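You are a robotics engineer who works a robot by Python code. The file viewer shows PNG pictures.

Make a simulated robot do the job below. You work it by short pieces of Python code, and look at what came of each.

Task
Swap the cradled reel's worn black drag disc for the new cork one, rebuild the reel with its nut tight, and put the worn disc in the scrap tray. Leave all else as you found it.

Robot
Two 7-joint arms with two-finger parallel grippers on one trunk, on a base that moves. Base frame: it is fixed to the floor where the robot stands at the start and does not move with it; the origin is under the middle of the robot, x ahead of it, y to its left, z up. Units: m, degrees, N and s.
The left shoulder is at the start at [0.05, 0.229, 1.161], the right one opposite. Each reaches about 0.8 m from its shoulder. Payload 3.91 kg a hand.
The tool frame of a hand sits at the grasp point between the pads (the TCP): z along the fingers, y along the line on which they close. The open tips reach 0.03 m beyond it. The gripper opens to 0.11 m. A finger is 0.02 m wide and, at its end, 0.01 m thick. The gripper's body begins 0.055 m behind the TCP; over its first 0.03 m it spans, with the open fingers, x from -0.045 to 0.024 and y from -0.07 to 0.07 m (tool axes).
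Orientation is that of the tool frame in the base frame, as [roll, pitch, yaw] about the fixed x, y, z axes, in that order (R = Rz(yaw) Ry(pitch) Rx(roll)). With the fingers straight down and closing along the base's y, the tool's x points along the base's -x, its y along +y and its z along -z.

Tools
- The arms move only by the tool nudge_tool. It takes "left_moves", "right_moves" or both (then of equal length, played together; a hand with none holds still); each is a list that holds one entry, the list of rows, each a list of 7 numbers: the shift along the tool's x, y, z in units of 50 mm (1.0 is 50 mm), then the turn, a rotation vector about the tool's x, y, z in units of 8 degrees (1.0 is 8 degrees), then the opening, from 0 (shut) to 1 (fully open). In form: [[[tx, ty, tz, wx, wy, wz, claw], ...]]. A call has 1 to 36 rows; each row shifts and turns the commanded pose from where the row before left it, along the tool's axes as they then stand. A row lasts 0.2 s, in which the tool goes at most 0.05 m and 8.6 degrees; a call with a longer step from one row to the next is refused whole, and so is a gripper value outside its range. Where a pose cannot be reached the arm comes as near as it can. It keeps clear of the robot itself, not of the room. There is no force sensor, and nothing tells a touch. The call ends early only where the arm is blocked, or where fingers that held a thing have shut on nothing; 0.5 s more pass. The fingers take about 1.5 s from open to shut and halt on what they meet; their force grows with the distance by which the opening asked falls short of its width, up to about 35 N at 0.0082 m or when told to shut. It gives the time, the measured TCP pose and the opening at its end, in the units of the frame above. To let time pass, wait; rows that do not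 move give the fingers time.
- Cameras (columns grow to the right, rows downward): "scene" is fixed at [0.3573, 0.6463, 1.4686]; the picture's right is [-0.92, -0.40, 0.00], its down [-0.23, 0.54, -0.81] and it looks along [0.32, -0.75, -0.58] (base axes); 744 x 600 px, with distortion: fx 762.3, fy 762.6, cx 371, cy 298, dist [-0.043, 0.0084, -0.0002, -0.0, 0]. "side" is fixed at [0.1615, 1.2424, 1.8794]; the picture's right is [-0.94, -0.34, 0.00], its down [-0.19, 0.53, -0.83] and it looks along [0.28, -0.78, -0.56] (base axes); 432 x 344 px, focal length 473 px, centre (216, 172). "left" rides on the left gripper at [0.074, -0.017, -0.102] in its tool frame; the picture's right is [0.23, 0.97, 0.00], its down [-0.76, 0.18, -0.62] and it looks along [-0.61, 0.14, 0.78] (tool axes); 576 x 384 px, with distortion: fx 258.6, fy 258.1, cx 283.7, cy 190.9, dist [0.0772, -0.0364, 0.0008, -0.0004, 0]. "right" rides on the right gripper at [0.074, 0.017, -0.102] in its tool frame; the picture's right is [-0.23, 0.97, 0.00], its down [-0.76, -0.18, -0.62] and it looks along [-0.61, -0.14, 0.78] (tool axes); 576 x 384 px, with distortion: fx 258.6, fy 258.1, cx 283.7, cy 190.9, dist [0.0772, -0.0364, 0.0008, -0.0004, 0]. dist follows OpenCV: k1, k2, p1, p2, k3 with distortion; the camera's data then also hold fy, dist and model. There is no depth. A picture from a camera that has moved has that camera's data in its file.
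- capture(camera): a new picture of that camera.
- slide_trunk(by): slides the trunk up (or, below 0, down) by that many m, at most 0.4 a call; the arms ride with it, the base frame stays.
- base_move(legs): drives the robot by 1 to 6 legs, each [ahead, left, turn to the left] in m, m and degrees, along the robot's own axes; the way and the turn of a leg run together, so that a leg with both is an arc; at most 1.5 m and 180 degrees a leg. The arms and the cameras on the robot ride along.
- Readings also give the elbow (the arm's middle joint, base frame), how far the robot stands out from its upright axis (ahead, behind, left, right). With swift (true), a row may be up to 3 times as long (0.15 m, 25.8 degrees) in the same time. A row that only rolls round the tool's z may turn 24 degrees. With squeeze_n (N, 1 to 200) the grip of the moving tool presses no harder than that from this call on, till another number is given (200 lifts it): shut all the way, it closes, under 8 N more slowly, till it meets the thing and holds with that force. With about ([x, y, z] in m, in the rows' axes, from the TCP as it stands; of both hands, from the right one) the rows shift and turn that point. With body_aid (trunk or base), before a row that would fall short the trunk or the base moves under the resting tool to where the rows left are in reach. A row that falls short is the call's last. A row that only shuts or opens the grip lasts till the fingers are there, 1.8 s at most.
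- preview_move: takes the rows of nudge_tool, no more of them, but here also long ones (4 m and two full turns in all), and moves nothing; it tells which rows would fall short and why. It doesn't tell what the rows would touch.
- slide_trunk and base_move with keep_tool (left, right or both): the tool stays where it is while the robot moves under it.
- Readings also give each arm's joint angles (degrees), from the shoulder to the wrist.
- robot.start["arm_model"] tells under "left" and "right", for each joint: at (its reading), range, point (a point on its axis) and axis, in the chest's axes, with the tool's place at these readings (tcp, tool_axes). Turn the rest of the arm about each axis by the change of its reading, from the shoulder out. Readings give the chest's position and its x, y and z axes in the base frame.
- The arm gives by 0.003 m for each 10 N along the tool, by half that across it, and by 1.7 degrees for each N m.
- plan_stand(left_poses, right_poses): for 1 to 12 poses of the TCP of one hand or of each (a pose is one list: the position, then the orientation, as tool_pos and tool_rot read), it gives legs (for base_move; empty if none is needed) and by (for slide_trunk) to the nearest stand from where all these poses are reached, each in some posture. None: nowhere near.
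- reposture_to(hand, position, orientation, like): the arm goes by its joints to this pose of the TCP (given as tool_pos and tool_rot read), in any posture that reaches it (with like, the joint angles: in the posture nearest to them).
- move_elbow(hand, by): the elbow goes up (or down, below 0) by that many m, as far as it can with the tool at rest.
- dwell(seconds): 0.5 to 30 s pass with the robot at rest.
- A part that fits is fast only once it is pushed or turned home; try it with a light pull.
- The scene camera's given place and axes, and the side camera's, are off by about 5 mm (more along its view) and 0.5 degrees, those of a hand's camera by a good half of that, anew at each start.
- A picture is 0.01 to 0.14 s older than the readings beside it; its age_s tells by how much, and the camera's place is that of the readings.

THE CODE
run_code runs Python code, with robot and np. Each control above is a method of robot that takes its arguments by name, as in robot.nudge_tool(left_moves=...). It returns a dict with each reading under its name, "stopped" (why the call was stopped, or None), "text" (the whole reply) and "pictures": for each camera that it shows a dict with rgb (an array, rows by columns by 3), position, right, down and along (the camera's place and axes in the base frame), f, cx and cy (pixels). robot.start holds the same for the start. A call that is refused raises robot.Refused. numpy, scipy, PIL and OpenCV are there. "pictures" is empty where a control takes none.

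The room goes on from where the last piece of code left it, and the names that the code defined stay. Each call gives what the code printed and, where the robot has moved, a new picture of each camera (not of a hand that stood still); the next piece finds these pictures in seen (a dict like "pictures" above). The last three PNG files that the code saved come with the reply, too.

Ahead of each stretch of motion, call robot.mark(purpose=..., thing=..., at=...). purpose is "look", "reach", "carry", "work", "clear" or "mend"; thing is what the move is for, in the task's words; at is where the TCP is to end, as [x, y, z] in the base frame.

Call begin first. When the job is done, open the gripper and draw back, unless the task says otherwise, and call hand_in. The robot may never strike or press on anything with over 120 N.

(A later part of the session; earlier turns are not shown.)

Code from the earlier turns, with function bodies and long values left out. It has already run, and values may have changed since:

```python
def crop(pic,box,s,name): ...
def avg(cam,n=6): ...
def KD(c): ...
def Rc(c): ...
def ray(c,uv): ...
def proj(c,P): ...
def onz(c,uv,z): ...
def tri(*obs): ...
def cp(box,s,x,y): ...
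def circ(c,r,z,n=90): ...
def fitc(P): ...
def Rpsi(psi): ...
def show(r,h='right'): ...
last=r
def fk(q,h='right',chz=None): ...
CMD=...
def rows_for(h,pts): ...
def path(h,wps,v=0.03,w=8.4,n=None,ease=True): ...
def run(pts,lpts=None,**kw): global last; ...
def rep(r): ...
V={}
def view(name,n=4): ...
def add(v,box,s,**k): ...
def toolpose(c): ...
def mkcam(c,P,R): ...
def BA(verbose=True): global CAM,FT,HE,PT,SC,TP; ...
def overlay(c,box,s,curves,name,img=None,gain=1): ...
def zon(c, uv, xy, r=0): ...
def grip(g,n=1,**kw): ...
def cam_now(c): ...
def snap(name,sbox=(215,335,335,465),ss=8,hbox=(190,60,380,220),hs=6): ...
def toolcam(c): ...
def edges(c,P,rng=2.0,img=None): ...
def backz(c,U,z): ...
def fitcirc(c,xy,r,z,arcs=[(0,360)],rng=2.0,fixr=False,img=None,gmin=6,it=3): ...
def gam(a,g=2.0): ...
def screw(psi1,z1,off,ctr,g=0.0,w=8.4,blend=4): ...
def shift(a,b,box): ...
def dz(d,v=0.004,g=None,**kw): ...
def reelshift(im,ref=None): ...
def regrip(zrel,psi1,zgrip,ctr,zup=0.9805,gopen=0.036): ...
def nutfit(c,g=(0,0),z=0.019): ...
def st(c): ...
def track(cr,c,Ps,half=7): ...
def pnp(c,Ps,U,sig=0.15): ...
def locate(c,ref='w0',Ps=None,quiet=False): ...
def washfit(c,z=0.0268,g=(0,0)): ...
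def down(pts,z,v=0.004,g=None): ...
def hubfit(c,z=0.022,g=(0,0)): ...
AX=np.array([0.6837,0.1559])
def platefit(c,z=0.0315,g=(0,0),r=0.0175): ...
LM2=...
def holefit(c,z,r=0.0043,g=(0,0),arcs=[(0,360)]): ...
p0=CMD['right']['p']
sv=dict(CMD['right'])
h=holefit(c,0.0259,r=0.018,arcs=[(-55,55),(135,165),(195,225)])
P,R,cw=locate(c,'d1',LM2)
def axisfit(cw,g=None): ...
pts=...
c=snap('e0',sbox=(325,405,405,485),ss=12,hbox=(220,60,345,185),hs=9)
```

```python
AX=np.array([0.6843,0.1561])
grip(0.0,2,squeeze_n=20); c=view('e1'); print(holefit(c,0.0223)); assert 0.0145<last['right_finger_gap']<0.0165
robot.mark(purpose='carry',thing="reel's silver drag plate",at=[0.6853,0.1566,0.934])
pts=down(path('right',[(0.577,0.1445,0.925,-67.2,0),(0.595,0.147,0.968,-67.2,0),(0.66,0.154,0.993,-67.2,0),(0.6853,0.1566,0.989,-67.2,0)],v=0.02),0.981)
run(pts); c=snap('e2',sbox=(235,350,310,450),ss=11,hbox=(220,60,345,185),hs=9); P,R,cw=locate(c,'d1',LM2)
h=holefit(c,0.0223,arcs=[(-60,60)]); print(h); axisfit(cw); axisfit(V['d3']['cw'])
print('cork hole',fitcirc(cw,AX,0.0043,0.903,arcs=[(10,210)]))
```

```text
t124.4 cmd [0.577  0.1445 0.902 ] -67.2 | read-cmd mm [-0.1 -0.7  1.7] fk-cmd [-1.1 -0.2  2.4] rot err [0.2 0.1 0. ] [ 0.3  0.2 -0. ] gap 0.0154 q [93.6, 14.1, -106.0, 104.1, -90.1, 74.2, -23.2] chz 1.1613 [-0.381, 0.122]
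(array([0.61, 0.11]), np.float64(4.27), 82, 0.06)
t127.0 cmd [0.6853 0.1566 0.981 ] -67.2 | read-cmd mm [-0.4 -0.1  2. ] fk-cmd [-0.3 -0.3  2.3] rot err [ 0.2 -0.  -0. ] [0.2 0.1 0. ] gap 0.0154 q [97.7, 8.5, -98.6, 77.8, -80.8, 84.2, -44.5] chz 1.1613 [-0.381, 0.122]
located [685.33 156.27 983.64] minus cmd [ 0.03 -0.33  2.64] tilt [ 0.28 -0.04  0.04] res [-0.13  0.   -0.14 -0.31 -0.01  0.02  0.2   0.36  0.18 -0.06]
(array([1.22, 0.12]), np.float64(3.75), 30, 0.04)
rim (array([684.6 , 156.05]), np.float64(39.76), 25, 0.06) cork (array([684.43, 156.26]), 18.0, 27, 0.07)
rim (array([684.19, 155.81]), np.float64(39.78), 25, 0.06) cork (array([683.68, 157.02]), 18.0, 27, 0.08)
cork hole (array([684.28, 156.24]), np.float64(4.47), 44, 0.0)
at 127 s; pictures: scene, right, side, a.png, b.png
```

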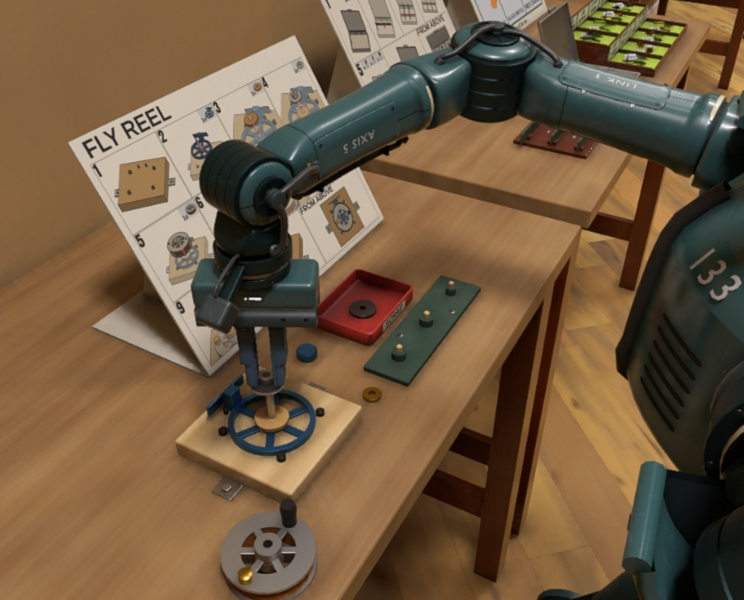

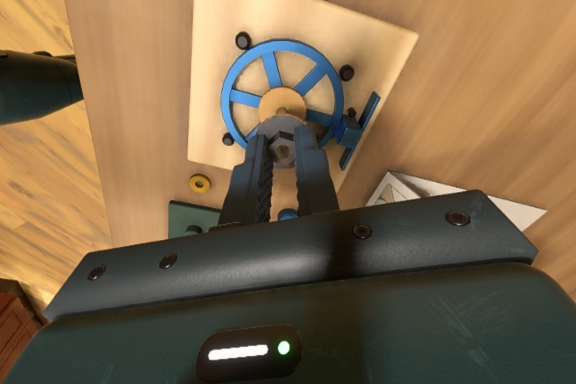

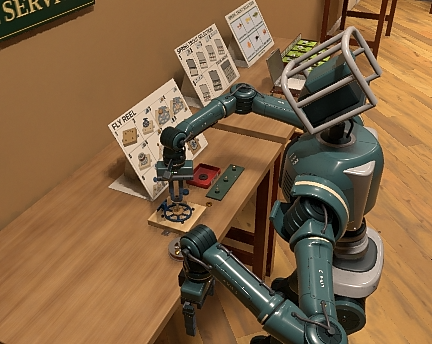

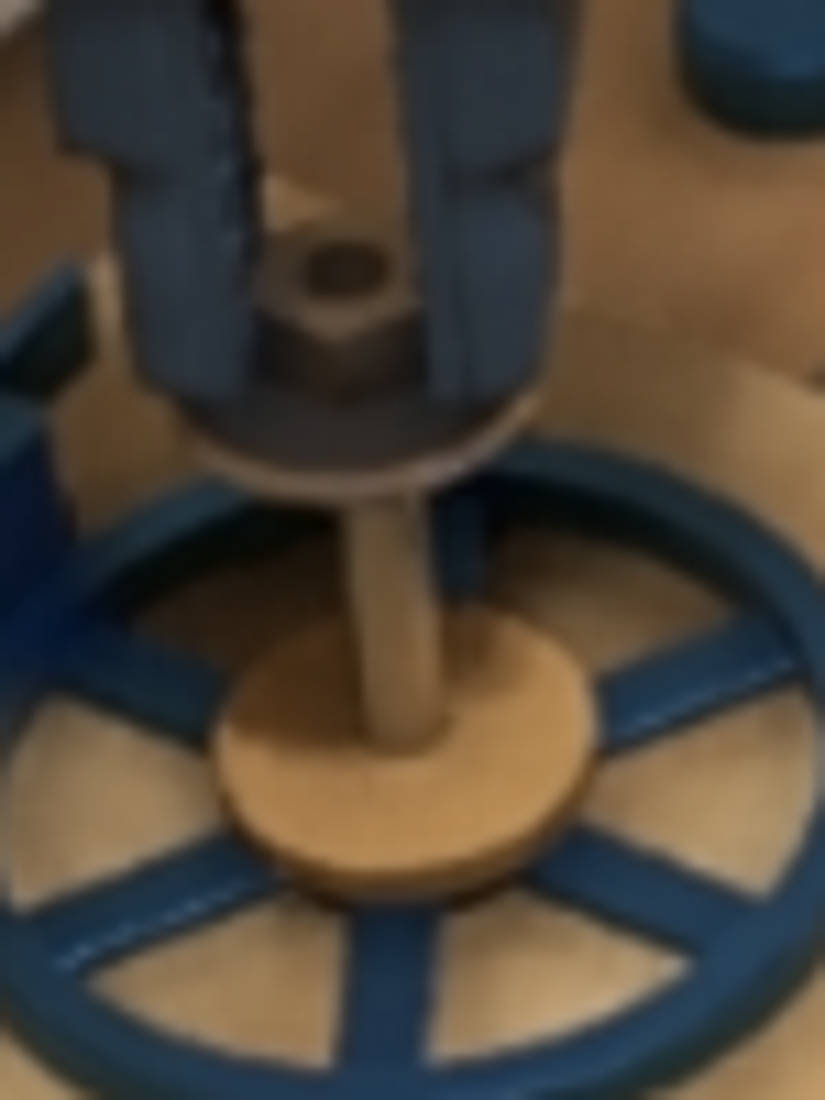

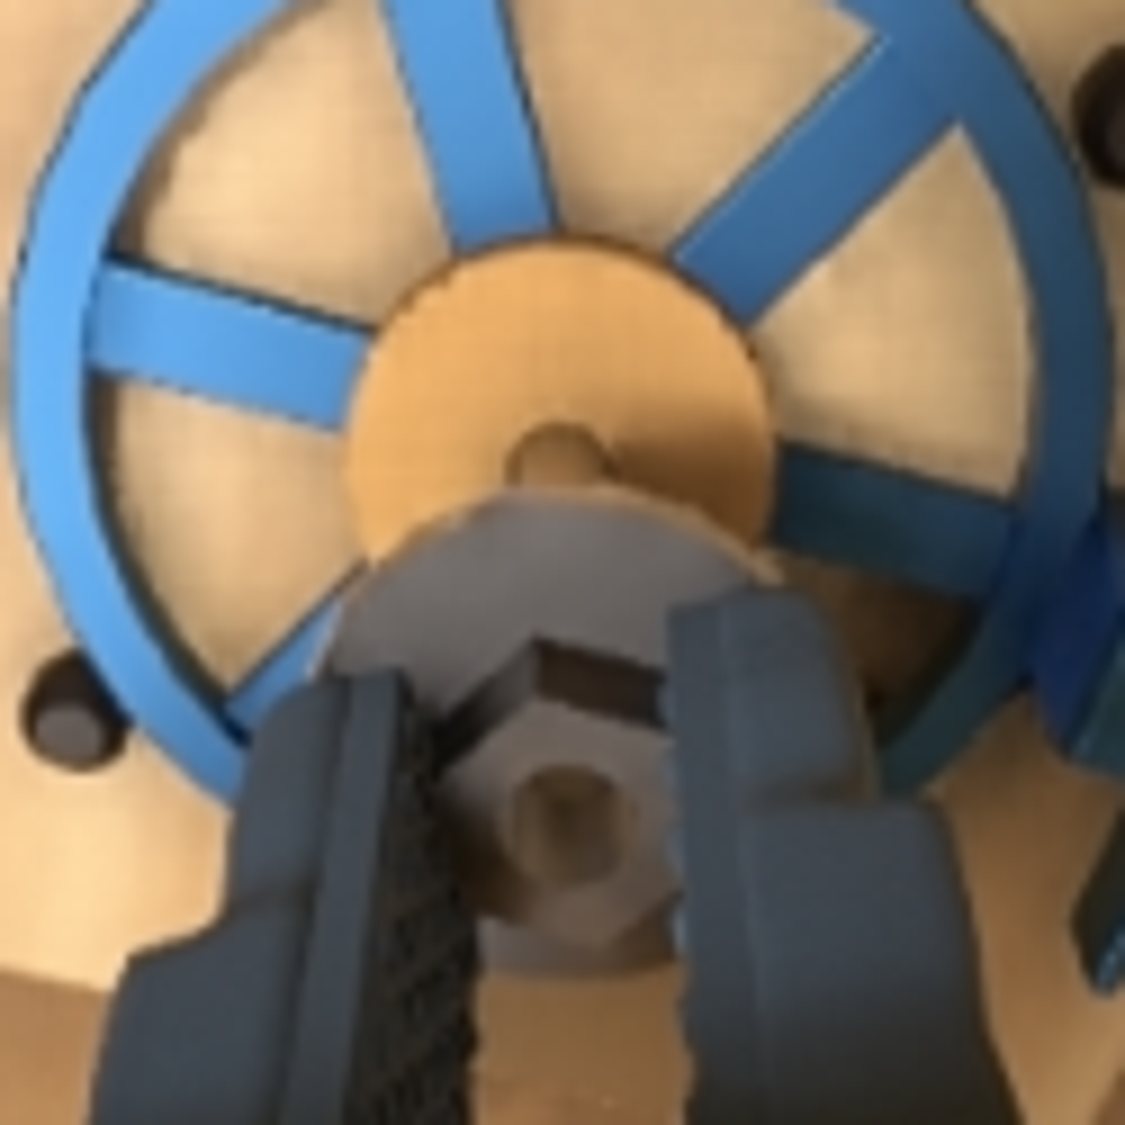

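```python
pts=down([(np.array([0.6844,0.1560,0.9785]),-67.2,0)],0.971,v=0.0025)
run(pts); c=view('e3'); P,R,cw=locate(c,'d1',LM2); print(shift(V['e2']['rgb'],c['rgb'],(268,125,292,145)))
assert P[2]-c['cmd']['p'][2]<0.0036
err=np.clip(np.array([0.68435,0.1556])-P[:2],-0.001,0.001)*0.7; xy=CMD['right']['p'][:2]+err; print(err)
pts=down([(np.r_[xy,0.968],-67.2,0)],0.955,v=0.0035)
run(pts); c=view('e4'); P,R,cw=locate(c,'d1',LM2); print(shift(V['e2']['rgb'],c['rgb'],(268,125,292,140)))
assert P[2]-c['cmd']['p'][2]<0.0038
run(down(path('right',[(*xy,0.939,-67.2,0)],v=0.006),0.9335,v=0.003))
c=snap('e5',sbox=(235,375,310,450),ss=13,hbox=(220,70,345,195),hs=9); P,R,cw=locate(c,'d1',LM2); axisfit(cw)
```

```text
t128.1 cmd [0.6844 0.156  0.971 ] -67.2 | read-cmd mm [-0.7  0.3  4. ] fk-cmd [-0.3 -0.5  2.6] rot err [0.4 0.2 0.1] [ 0.3  0.1 -0. ] gap 0.0154 q [96.8, 8.7, -99.1, 78.2, -81.5, 83.3, -44.2] chz 1.1613 [-0.381, 0.122]
located [684.15 155.36 974.09] minus cmd [-0.25 -0.64  3.09] tilt [ 0.38  0.06 -0.01] res [-0.13 -0.   -0.14 -0.2  -0.02 -0.06  0.16  0.35  0.18 -0.05]
[ 0.02 -0.  ]
[0.0001 0.0002]
t129.5 cmd [0.6845 0.1562 0.955 ] -67.2 | read-cmd mm [-1.3 -1.6  2. ] fk-cmd [-0.5 -0.7  3.2] rot err [0.4 0.2 0.1] [ 0.3  0.1 -0. ] gap 0.0154 q [96.4, 8.4, -101.4, 78.2, -81.4, 80.9, -44.2] chz 1.1604 [-0.381, 0.122]
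located [684.16 155.68 957.17] minus cmd [-0.37 -0.49  2.17] tilt [ 0.39  0.05 -0.  ] res [-0.14 -0.16 -0.04  0.06  0.1   0.01  0.1   0.12  0.05 -0.09]
[-0.03 -0.01]
t130.8 cmd [0.6845 0.1562 0.9335] -67.2 | read-cmd mm [-0.8  0.5  4. ] fk-cmd [-0.1 -0.4  5.2] rot err [0.4 0.1 0.1] [0.4 0.  0. ] gap 0.0154 q [94.5, 8.2, -102.4, 77.9, -82.9, 79.1, -44.2] chz 1.1605 [-0.381, 0.122]
located [684.21 155.5  937.7 ] minus cmd [-0.33 -0.67  4.2 ] tilt [ 0.46  0.01 -0.01] res [-0.07 -0.03  0.01  0.11 -0.04 -0.11  0.05  0.07  0.06 -0.07]
rim (array([684.36, 155.87]), np.float64(39.74), 25, 0.05) cork (array([684.11, 156.41]), 18.0, 25, 0.05)
at 131 s; pictures: scene, right, side, a.png, b.png
```

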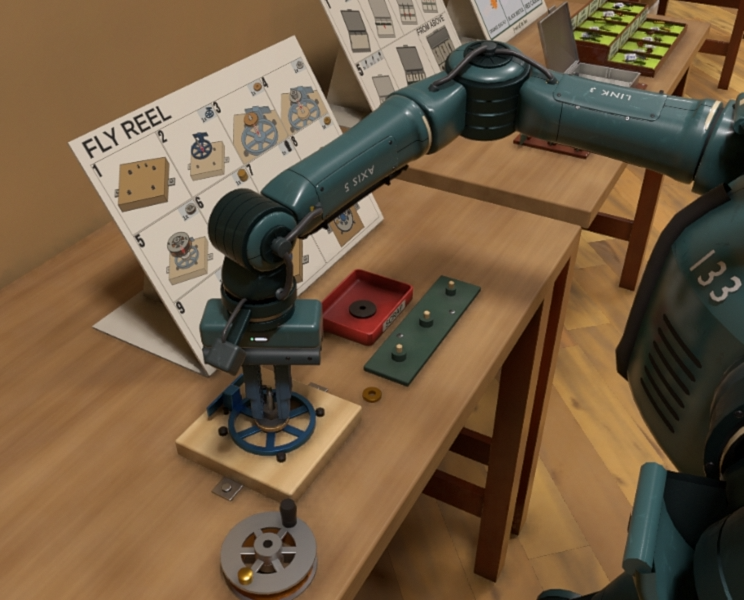

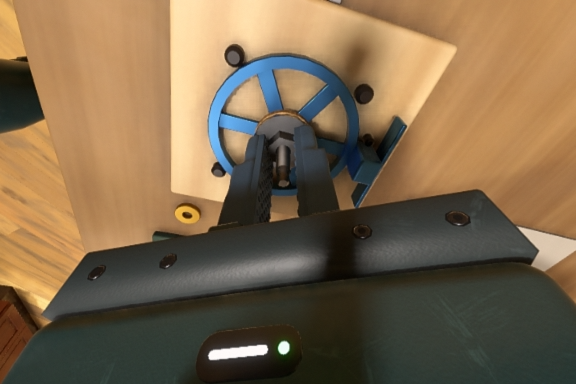

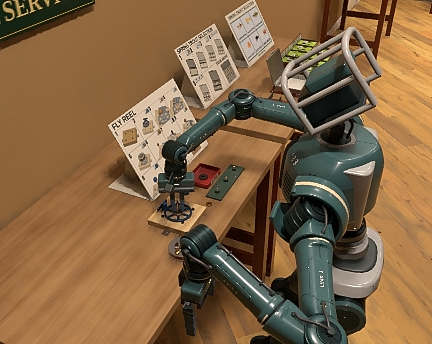

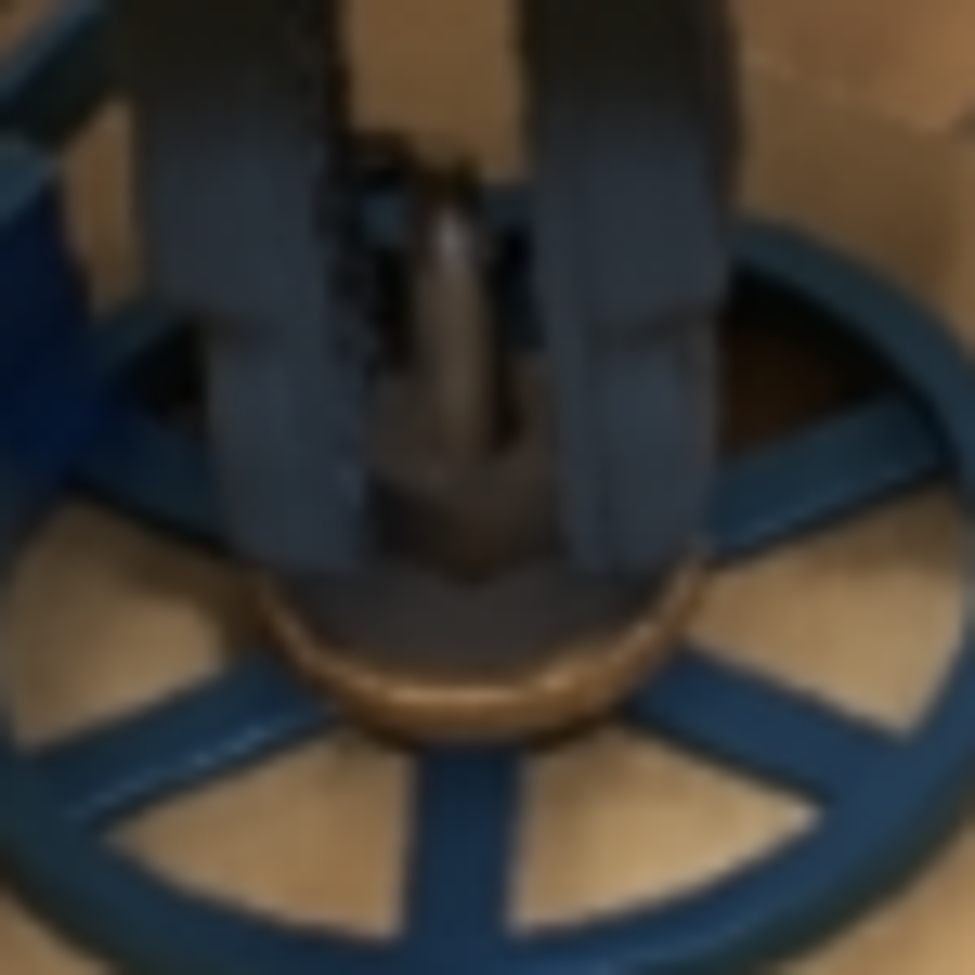

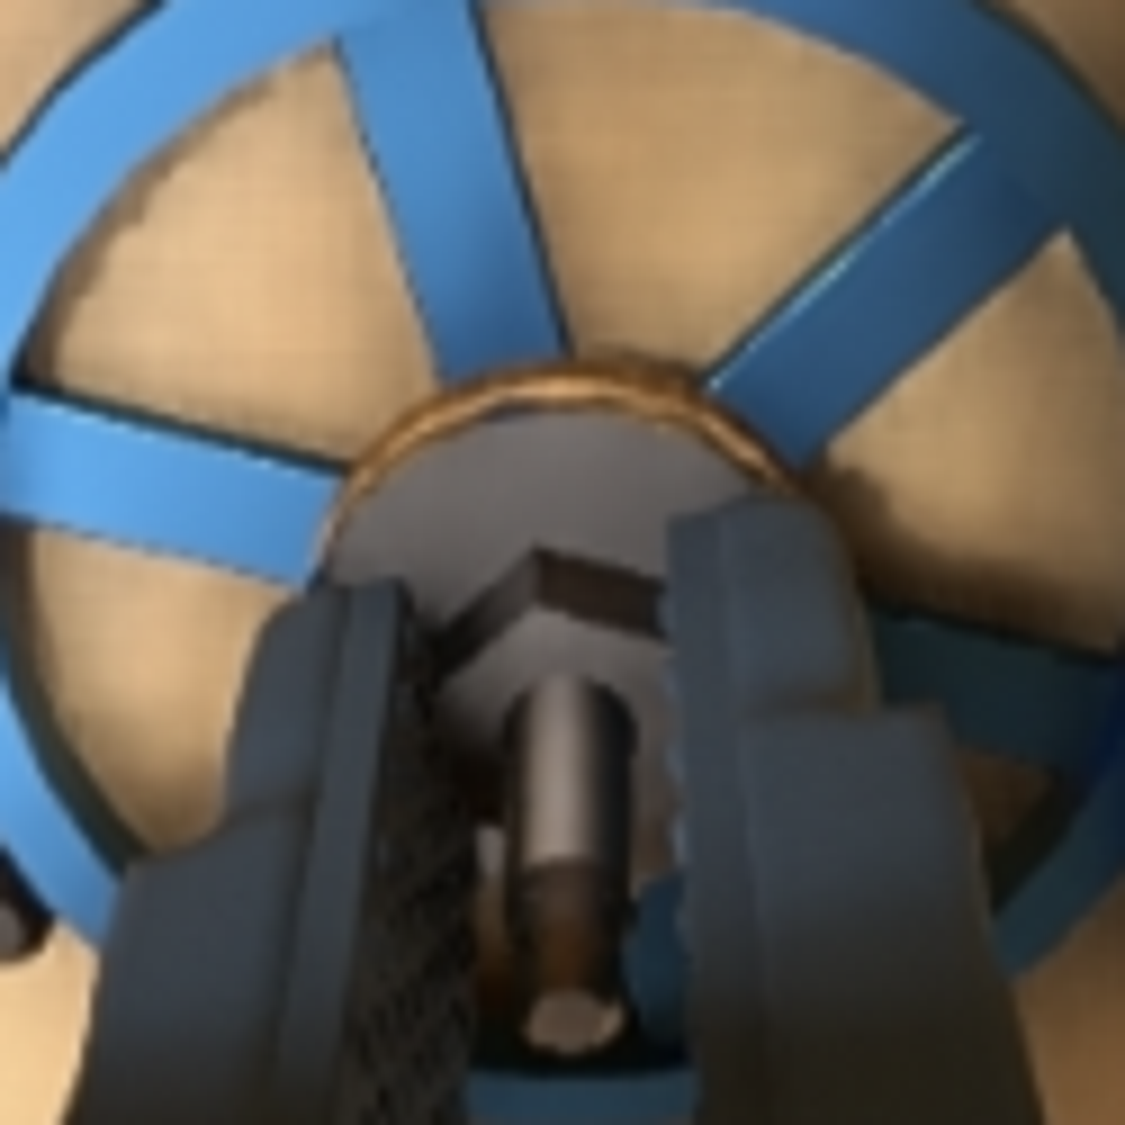

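```python
p=CMD['right']['p'].copy(); p[2]=0.9355
robot.mark(purpose='clear',thing="reel's silver drag plate",at=[float(x) for x in p])
run([(p,-67.2,0),(p,-67.2,0.028)]); c=view('e6'); P,R,cw=locate(c,'d1',LM2); axisfit(cw); crop(c,(220,70,345,195),9,'c.png')
robot.mark(purpose='reach',thing="reel's spool",at=[0.6115,0.295,0.9203])
pts=down(path('right',[(p[0],p[1],0.95,-67.2,0.032),(p[0],p[1],0.975,-70,0.036),(0.668,0.19,0.985,-80,0.036),(0.618,0.283,0.968,-94,0.036),(0.6115,0.295,0.945,-96,0.036),(0.6115,0.295,0.932,-96,0.036)],v=0.022),0.9203,v=0.005)
run(pts); c=snap('f0',sbox=(190,440,350,600),ss=6,hbox=(200,40,370,205),hs=7); print(hubfit(c),toolpose(c)[0])
```

```text
t131.5 cmd [0.6845 0.1562 0.9355] -67.2 | read-cmd mm [-1.7  0.2  2.5] fk-cmd [-0.6 -0.3  4.1] rot err [-0.  0. -0.] [ 0.  -0.1  0. ] gap 0.0284 q [94.7, 8.0, -102.5, 77.9, -82.9, 79.4, -44.0] chz 1.1604 [-0.381, 0.122]
located [684.   155.67 938.32] minus cmd [-0.54 -0.5   2.82] tilt [ 0.1  -0.07 -0.01] res [-0.08  0.02 -0.02 -0.03 -0.01 -0.11  0.09  0.14  0.09 -0.08]
rim (array([684.38, 155.87]), np.float64(39.74), 25, 0.05) cork (array([683.99, 156.4 ]), 18.0, 25, 0.07)
t134.7 cmd [0.6115 0.295  0.9203] -96.0 | read-cmd mm [-1.9  0.2  4.1] fk-cmd [-1.2 -0.4  4.1] rot err [0.1 0.4 0.2] [0.1 0.2 0.3] gap 0.0366 q [93.2, -14.3, -103.3, 67.7, -81.4, 78.1, -3.5] chz 1.1604 [-0.381, 0.122]
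((array([0.71, 0.8 ]), np.float64(12.01), 50, 0.05), (array([-0.26,  0.7 ]), 25.0, 31, 0.11), (array([-0.06,  0.9 ]), np.float64(42.4), 39, 0.11)) [0.6099 0.2947 0.9242]
at 135 s; pictures: scene, right, side, c.png, a.png, b.png
```

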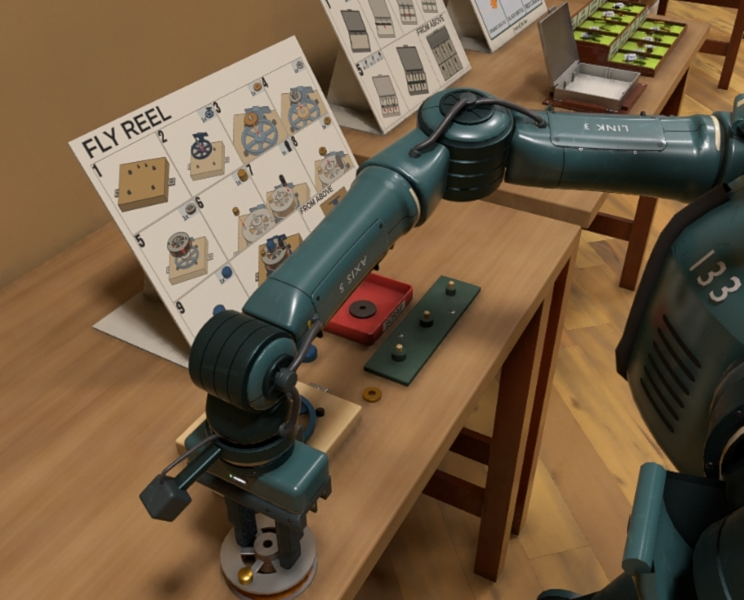

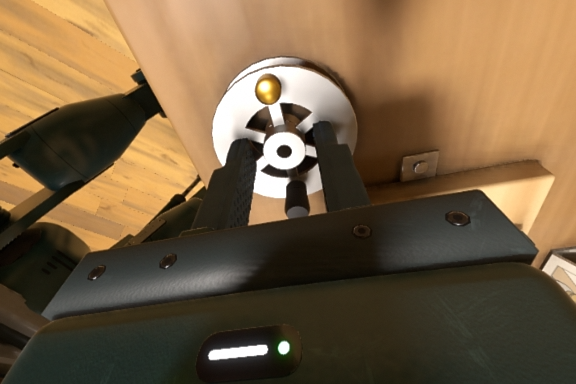

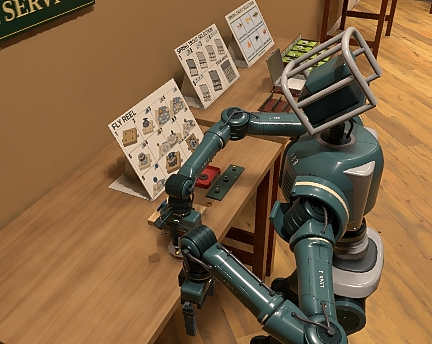

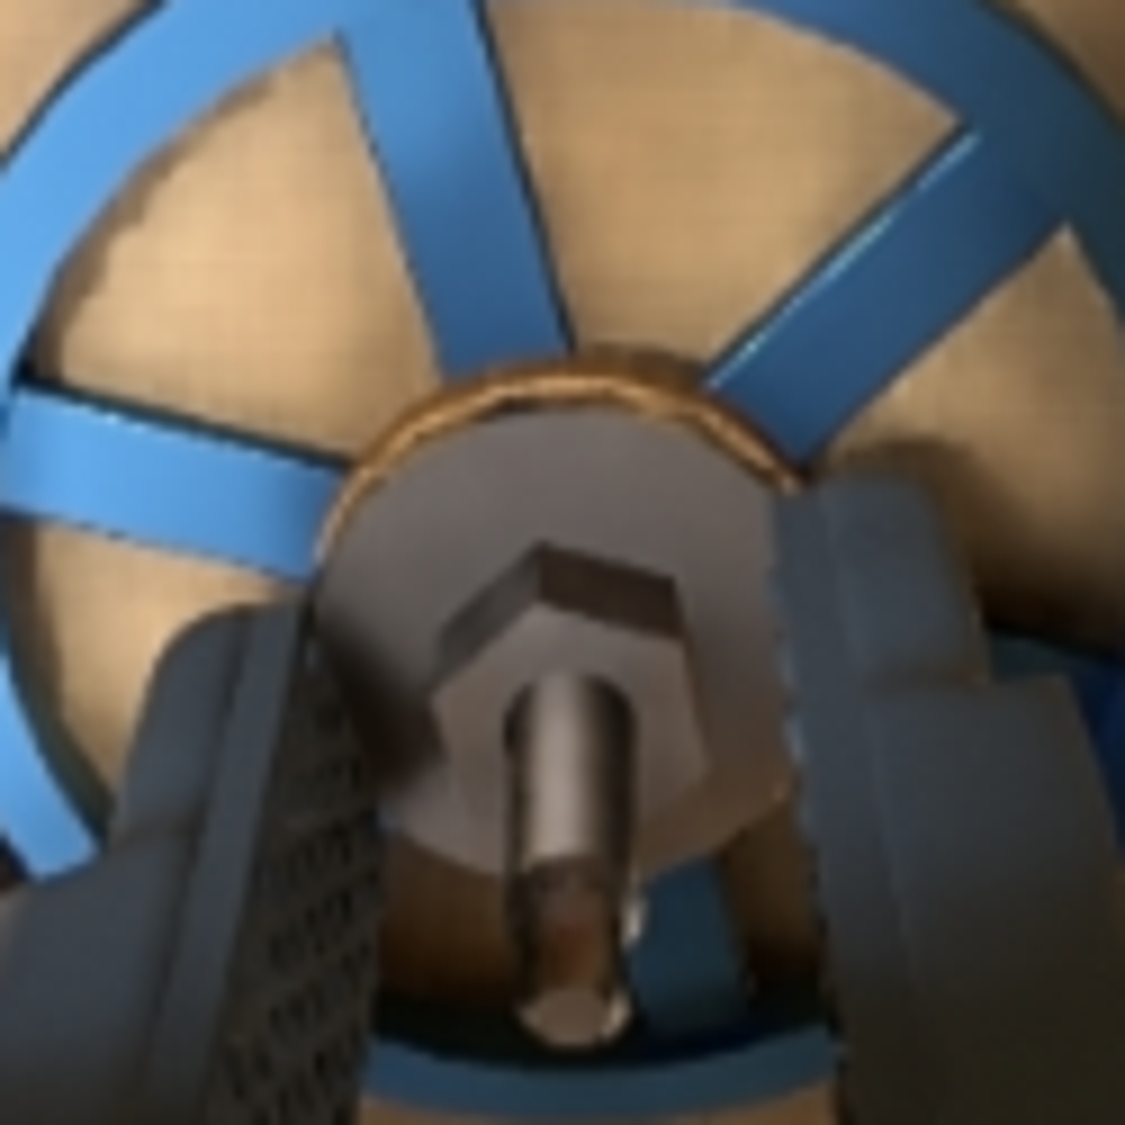

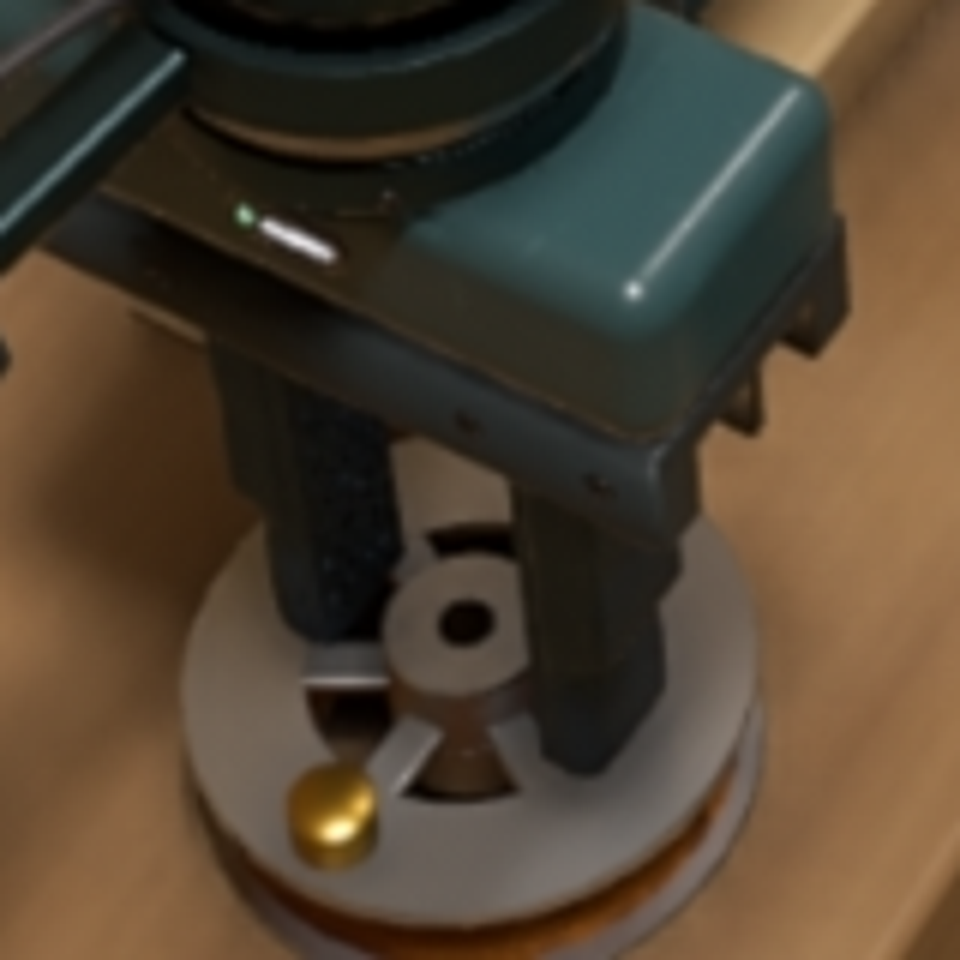

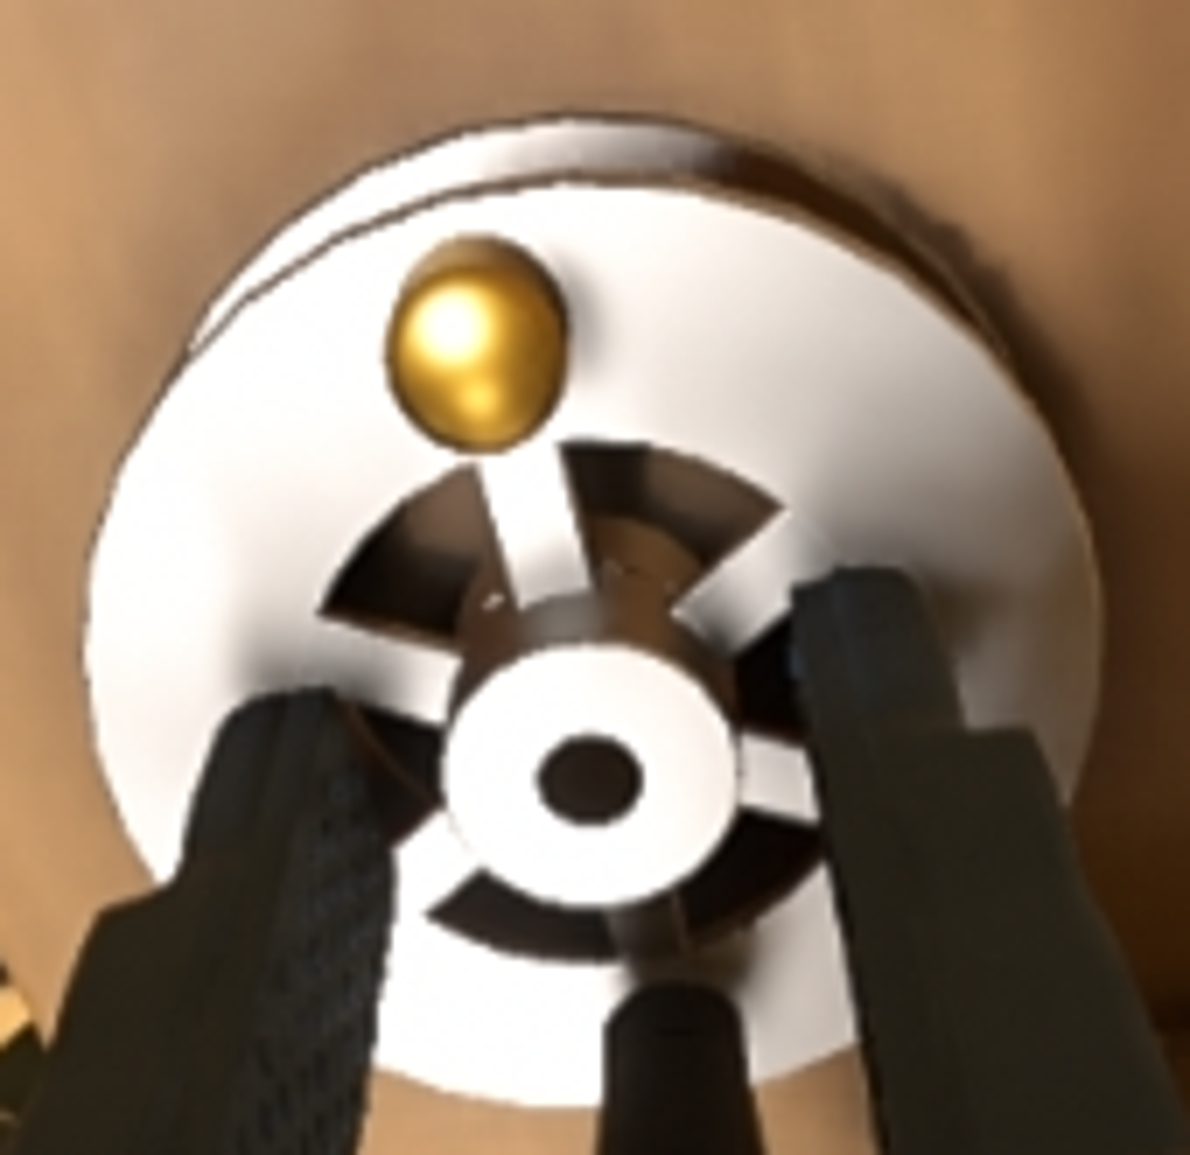

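```python
AX=np.array([0.6840,0.1560])
p=np.array([0.6121,0.2948,0.9192])
run([(p,-96,0.032),(p,-96,0),(p,-96,0)],squeeze_n=30); c=view('f1'); print(hubfit(c)); assert 0.023<last['right_finger_gap']<0.0252
robot.mark(purpose='carry',thing="reel's spool",at=[0.6846,0.1565,0.949])
pts=down(path('right',[(0.6121,0.2948,0.945,-96,0),(0.622,0.278,0.992,-96,0),(0.668,0.187,1.011,-96,0),(0.6846,0.1565,1.006,-96,0)],v=0.02),0.988,v=0.006)
run(pts); c=snap('f2',sbox=(205,325,345,465),ss=7,hbox=(200,40,370,205),hs=7); P,R,cw=locate(c); print(hubfit(c))
print('spool vs first grip',shift(V['s3']['rgb'],c['rgb'],(252,72,282,108)),shift(V['s3']['rgb'],c['rgb'],(273,143,294,162)))
```

```text
t135.8 cmd [0.6121 0.2948 0.9192] -96.0 | read-cmd mm [-2.2  0.   2. ] fk-cmd [-0.9 -0.5  4.3] rot err [0.1 0.4 0.3] [0.2 0.2 0.2] gap 0.0238 q [93.1, -14.3, -103.4, 67.5, -81.4, 78.0, -3.6] chz 1.1604 [-0.381, 0.122]
((array([0.42, 0.06]), np.float64(12.1), 49, 0.05), (array([-0.25, -0.12]), 25.0, 23, 0.05), (array([-0.4 ,  0.14]), np.float64(42.8), 40, 0.09))
t139.1 cmd [0.6846 0.1565 0.988 ] -96.0 | read-cmd mm [-0.3  0.2  1.5] fk-cmd [-0.5 -0.4  2.9] rot err [0.1 0.4 0.3] [0.2 0.3 0.3] gap 0.0238 q [99.9, 8.3, -100.3, 77.8, -78.2, 83.5, -16.3] chz 1.1608 [-0.381, 0.122]
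located [683.99 155.87 990.71] minus cmd [-0.61 -0.63  2.71] tilt [0.12 0.31 0.3 ] res [ 0.05  0.2  -0.12 -0.05 -0.18 -0.34 -0.1  -0.13  0.38  0.25  0.02  0.09]
((array([0.41, 0.12]), np.float64(12.06), 50, 0.06), (array([-0.24, -0.14]), 25.0, 23, 0.05), (array([-0.49,  0.12]), np.float64(42.81), 36, 0.09))
spool vs first grip [-0.02  0.03] [0.01 0.08]
at 139 s; pictures: scene, right, side, a.png, b.png
```

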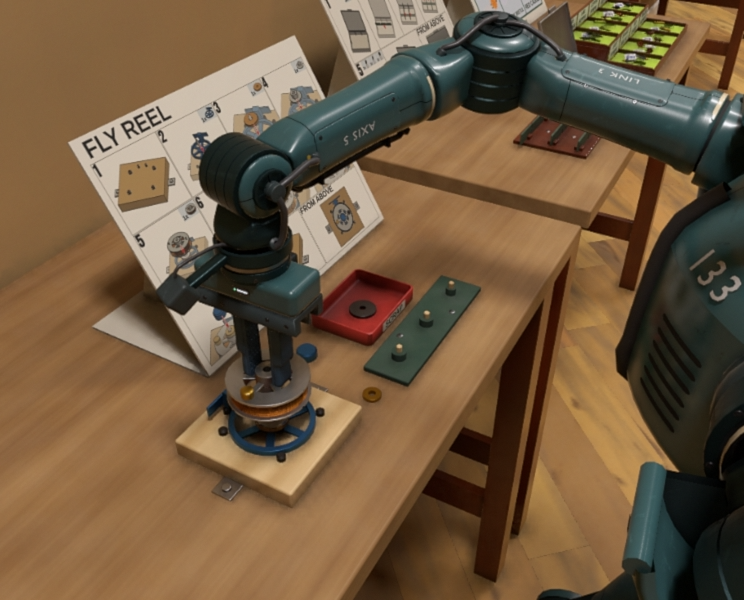

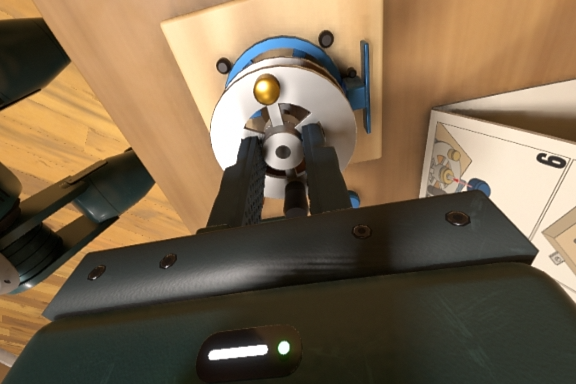

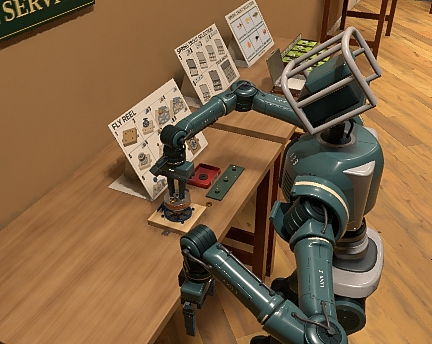

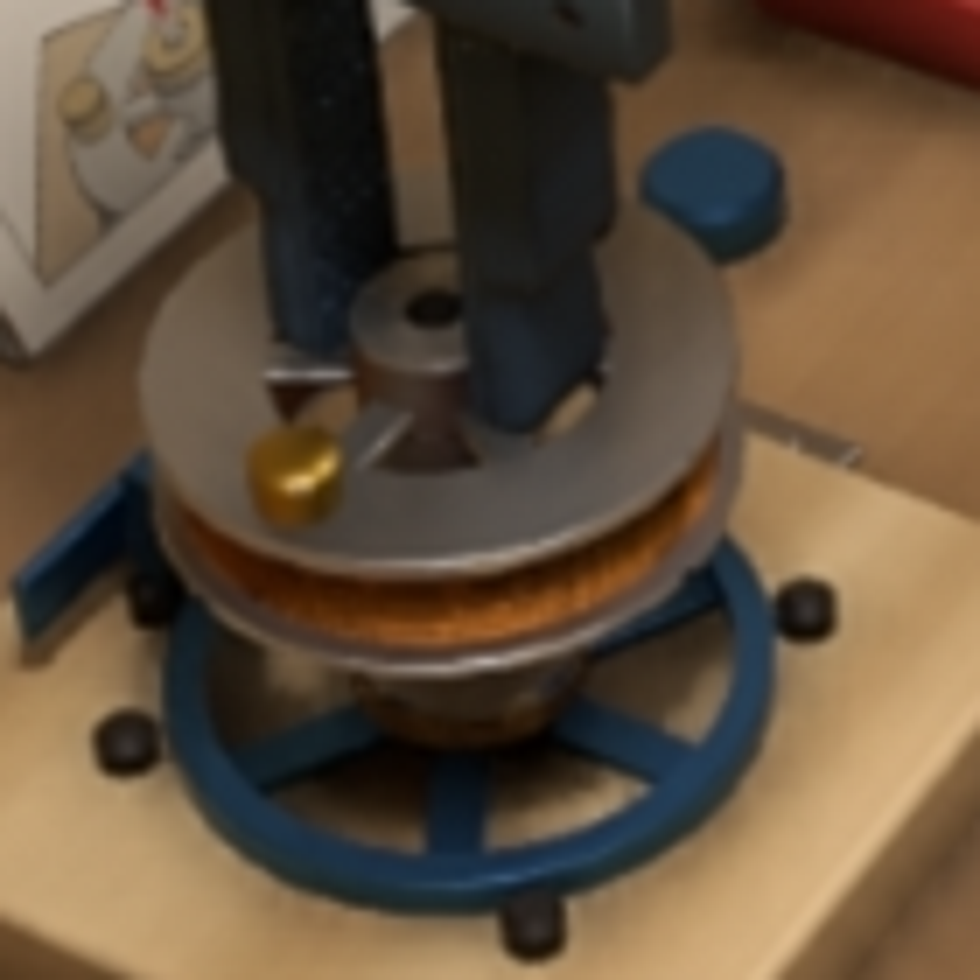

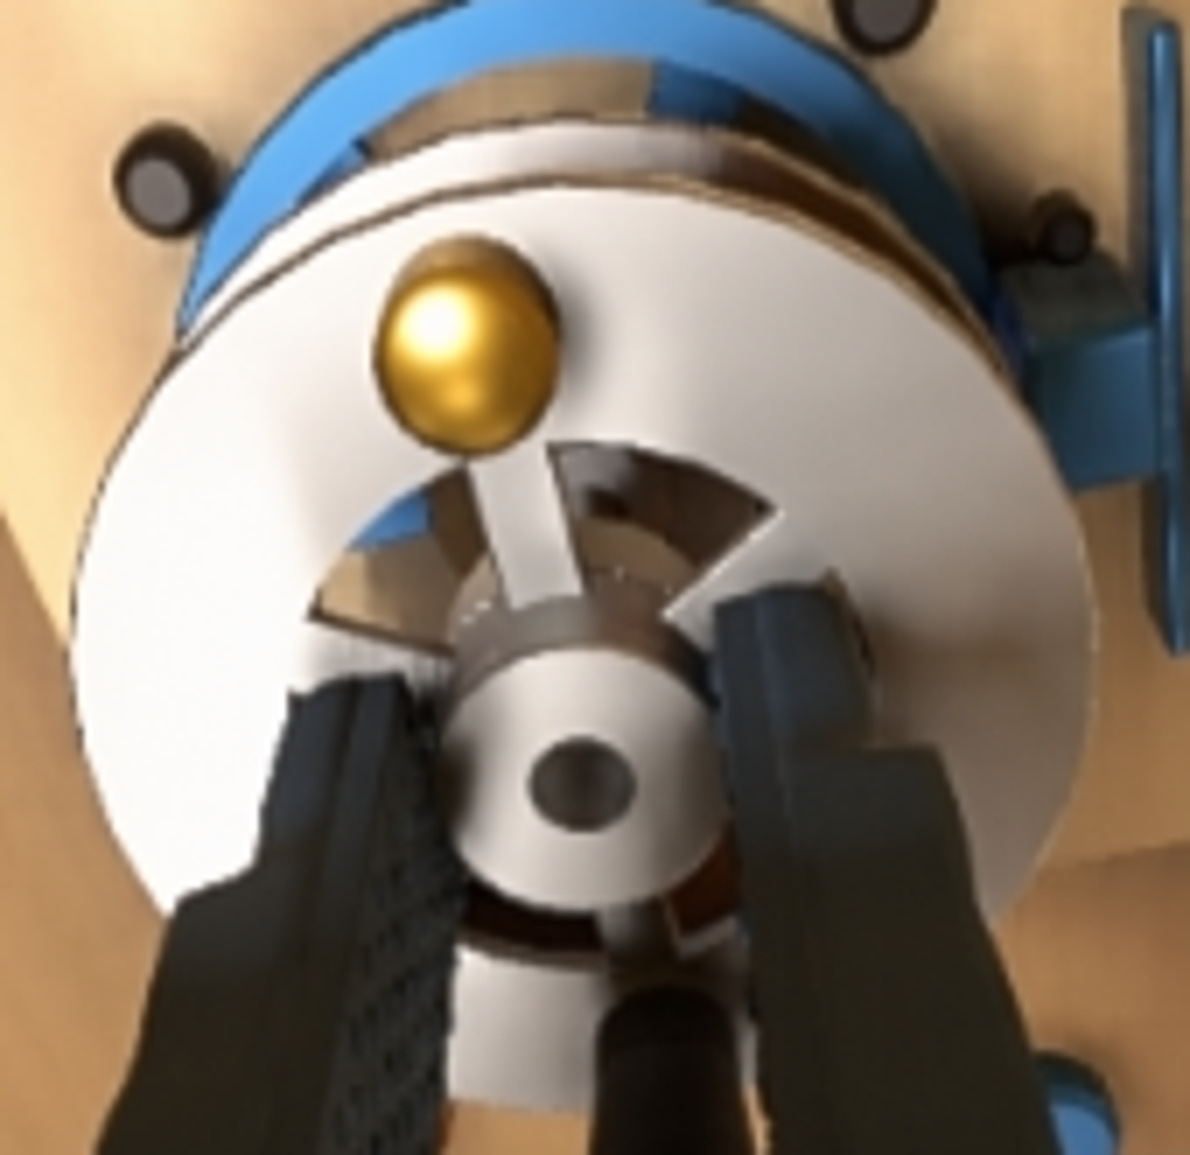

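```python
xy=np.array([0.6847,0.1565])
run(path('right',[(*xy,0.969,-96,0)],v=0.0035)); c=view('f3'); P,R,cw=locate(c); print(shift(V['f2']['rgb'],c['rgb'],(252,72,282,108)))
assert P[2]-c['cmd']['p'][2]<0.004
run(path('right',[(*xy,0.9555,-96,0)],v=0.0035)); c=view('f4'); P,R,cw=locate(c); print(shift(V['f2']['rgb'],c['rgb'],(252,72,282,108)))
assert P[2]-c['cmd']['p'][2]<0.004
run(path('right',[(*xy,0.9480,-96,0)],v=0.003)); c=snap('f5',hbox=(200,50,370,205),hs=7); P,R,cw=locate(c); print(shift(V['f2']['rgb'],c['rgb'],(252,72,282,108)))
print('vs first seat (hand view: tip, frame foot)',shift(V['s1']['rgb'],c['rgb'],(276,158,291,173)),shift(V['s1']['rgb'],c['rgb'],(358,90,390,140)))
```

```text
t140.5 cmd [0.6847 0.1565 0.969 ] -96.0 | read-cmd mm [-0.1 -0.1  2.1] fk-cmd [-0.2 -0.7  2.9] rot err [0.1 0.4 0.3] [0.1 0.3 0.2] gap 0.0238 q [98.1, 8.2, -101.3, 77.8, -79.6, 81.9, -16.1] chz 1.1608 [-0.381, 0.122]
located [684.6  155.82 971.84] minus cmd [-0.1  -0.68  2.84] tilt [0.14 0.3  0.28] res [ 0.03  0.12 -0.07 -0.02 -0.13 -0.24 -0.07 -0.14  0.22  0.39  0.03 -0.  ]
[-0.    0.01]
t141.6 cmd [0.6847 0.1565 0.9555] -96.0 | read-cmd mm [-0.7 -1.5  2.1] fk-cmd [ 0.1 -0.9  2.3] rot err [0.1 0.4 0.3] [0.2 0.3 0.2] gap 0.0238 q [96.8, 8.1, -102.1, 77.7, -80.6, 80.6, -16.0] chz 1.1608 [-0.381, 0.122]
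located [684.65 155.72 957.88] minus cmd [-0.05 -0.78  2.38] tilt [0.16 0.32 0.31] res [ 0.08  0.13 -0.13 -0.02 -0.08 -0.21 -0.16 -0.04  0.2   0.08  0.07  0.05]
[-0.04 -0.03]
t142.6 cmd [0.6847 0.1565 0.948 ] -96.0 | read-cmd mm [-1.7  0.1  4.8] fk-cmd [-0.8 -0.3  4.3] rot err [0.1 0.4 0.3] [0.2 0.3 0.3] gap 0.0238 q [96.3, 8.0, -102.4, 77.8, -81.0, 80.1, -15.9] chz 1.1609 [-0.381, 0.122]
located [683.83 156.07 952.55] minus cmd [-0.87 -0.43  4.55] tilt [0.17 0.31 0.27] res [ 0.14  0.07 -0.14 -0.02 -0.03 -0.21 -0.24 -0.04  0.28  0.32 -0.01 -0.06]
[-0.05 -0.05]
vs first seat (hand view: tip, frame foot) [0.32 0.1 ] [0.69 0.64]
at 143 s; pictures: scene, right, side, a.png, b.png
```

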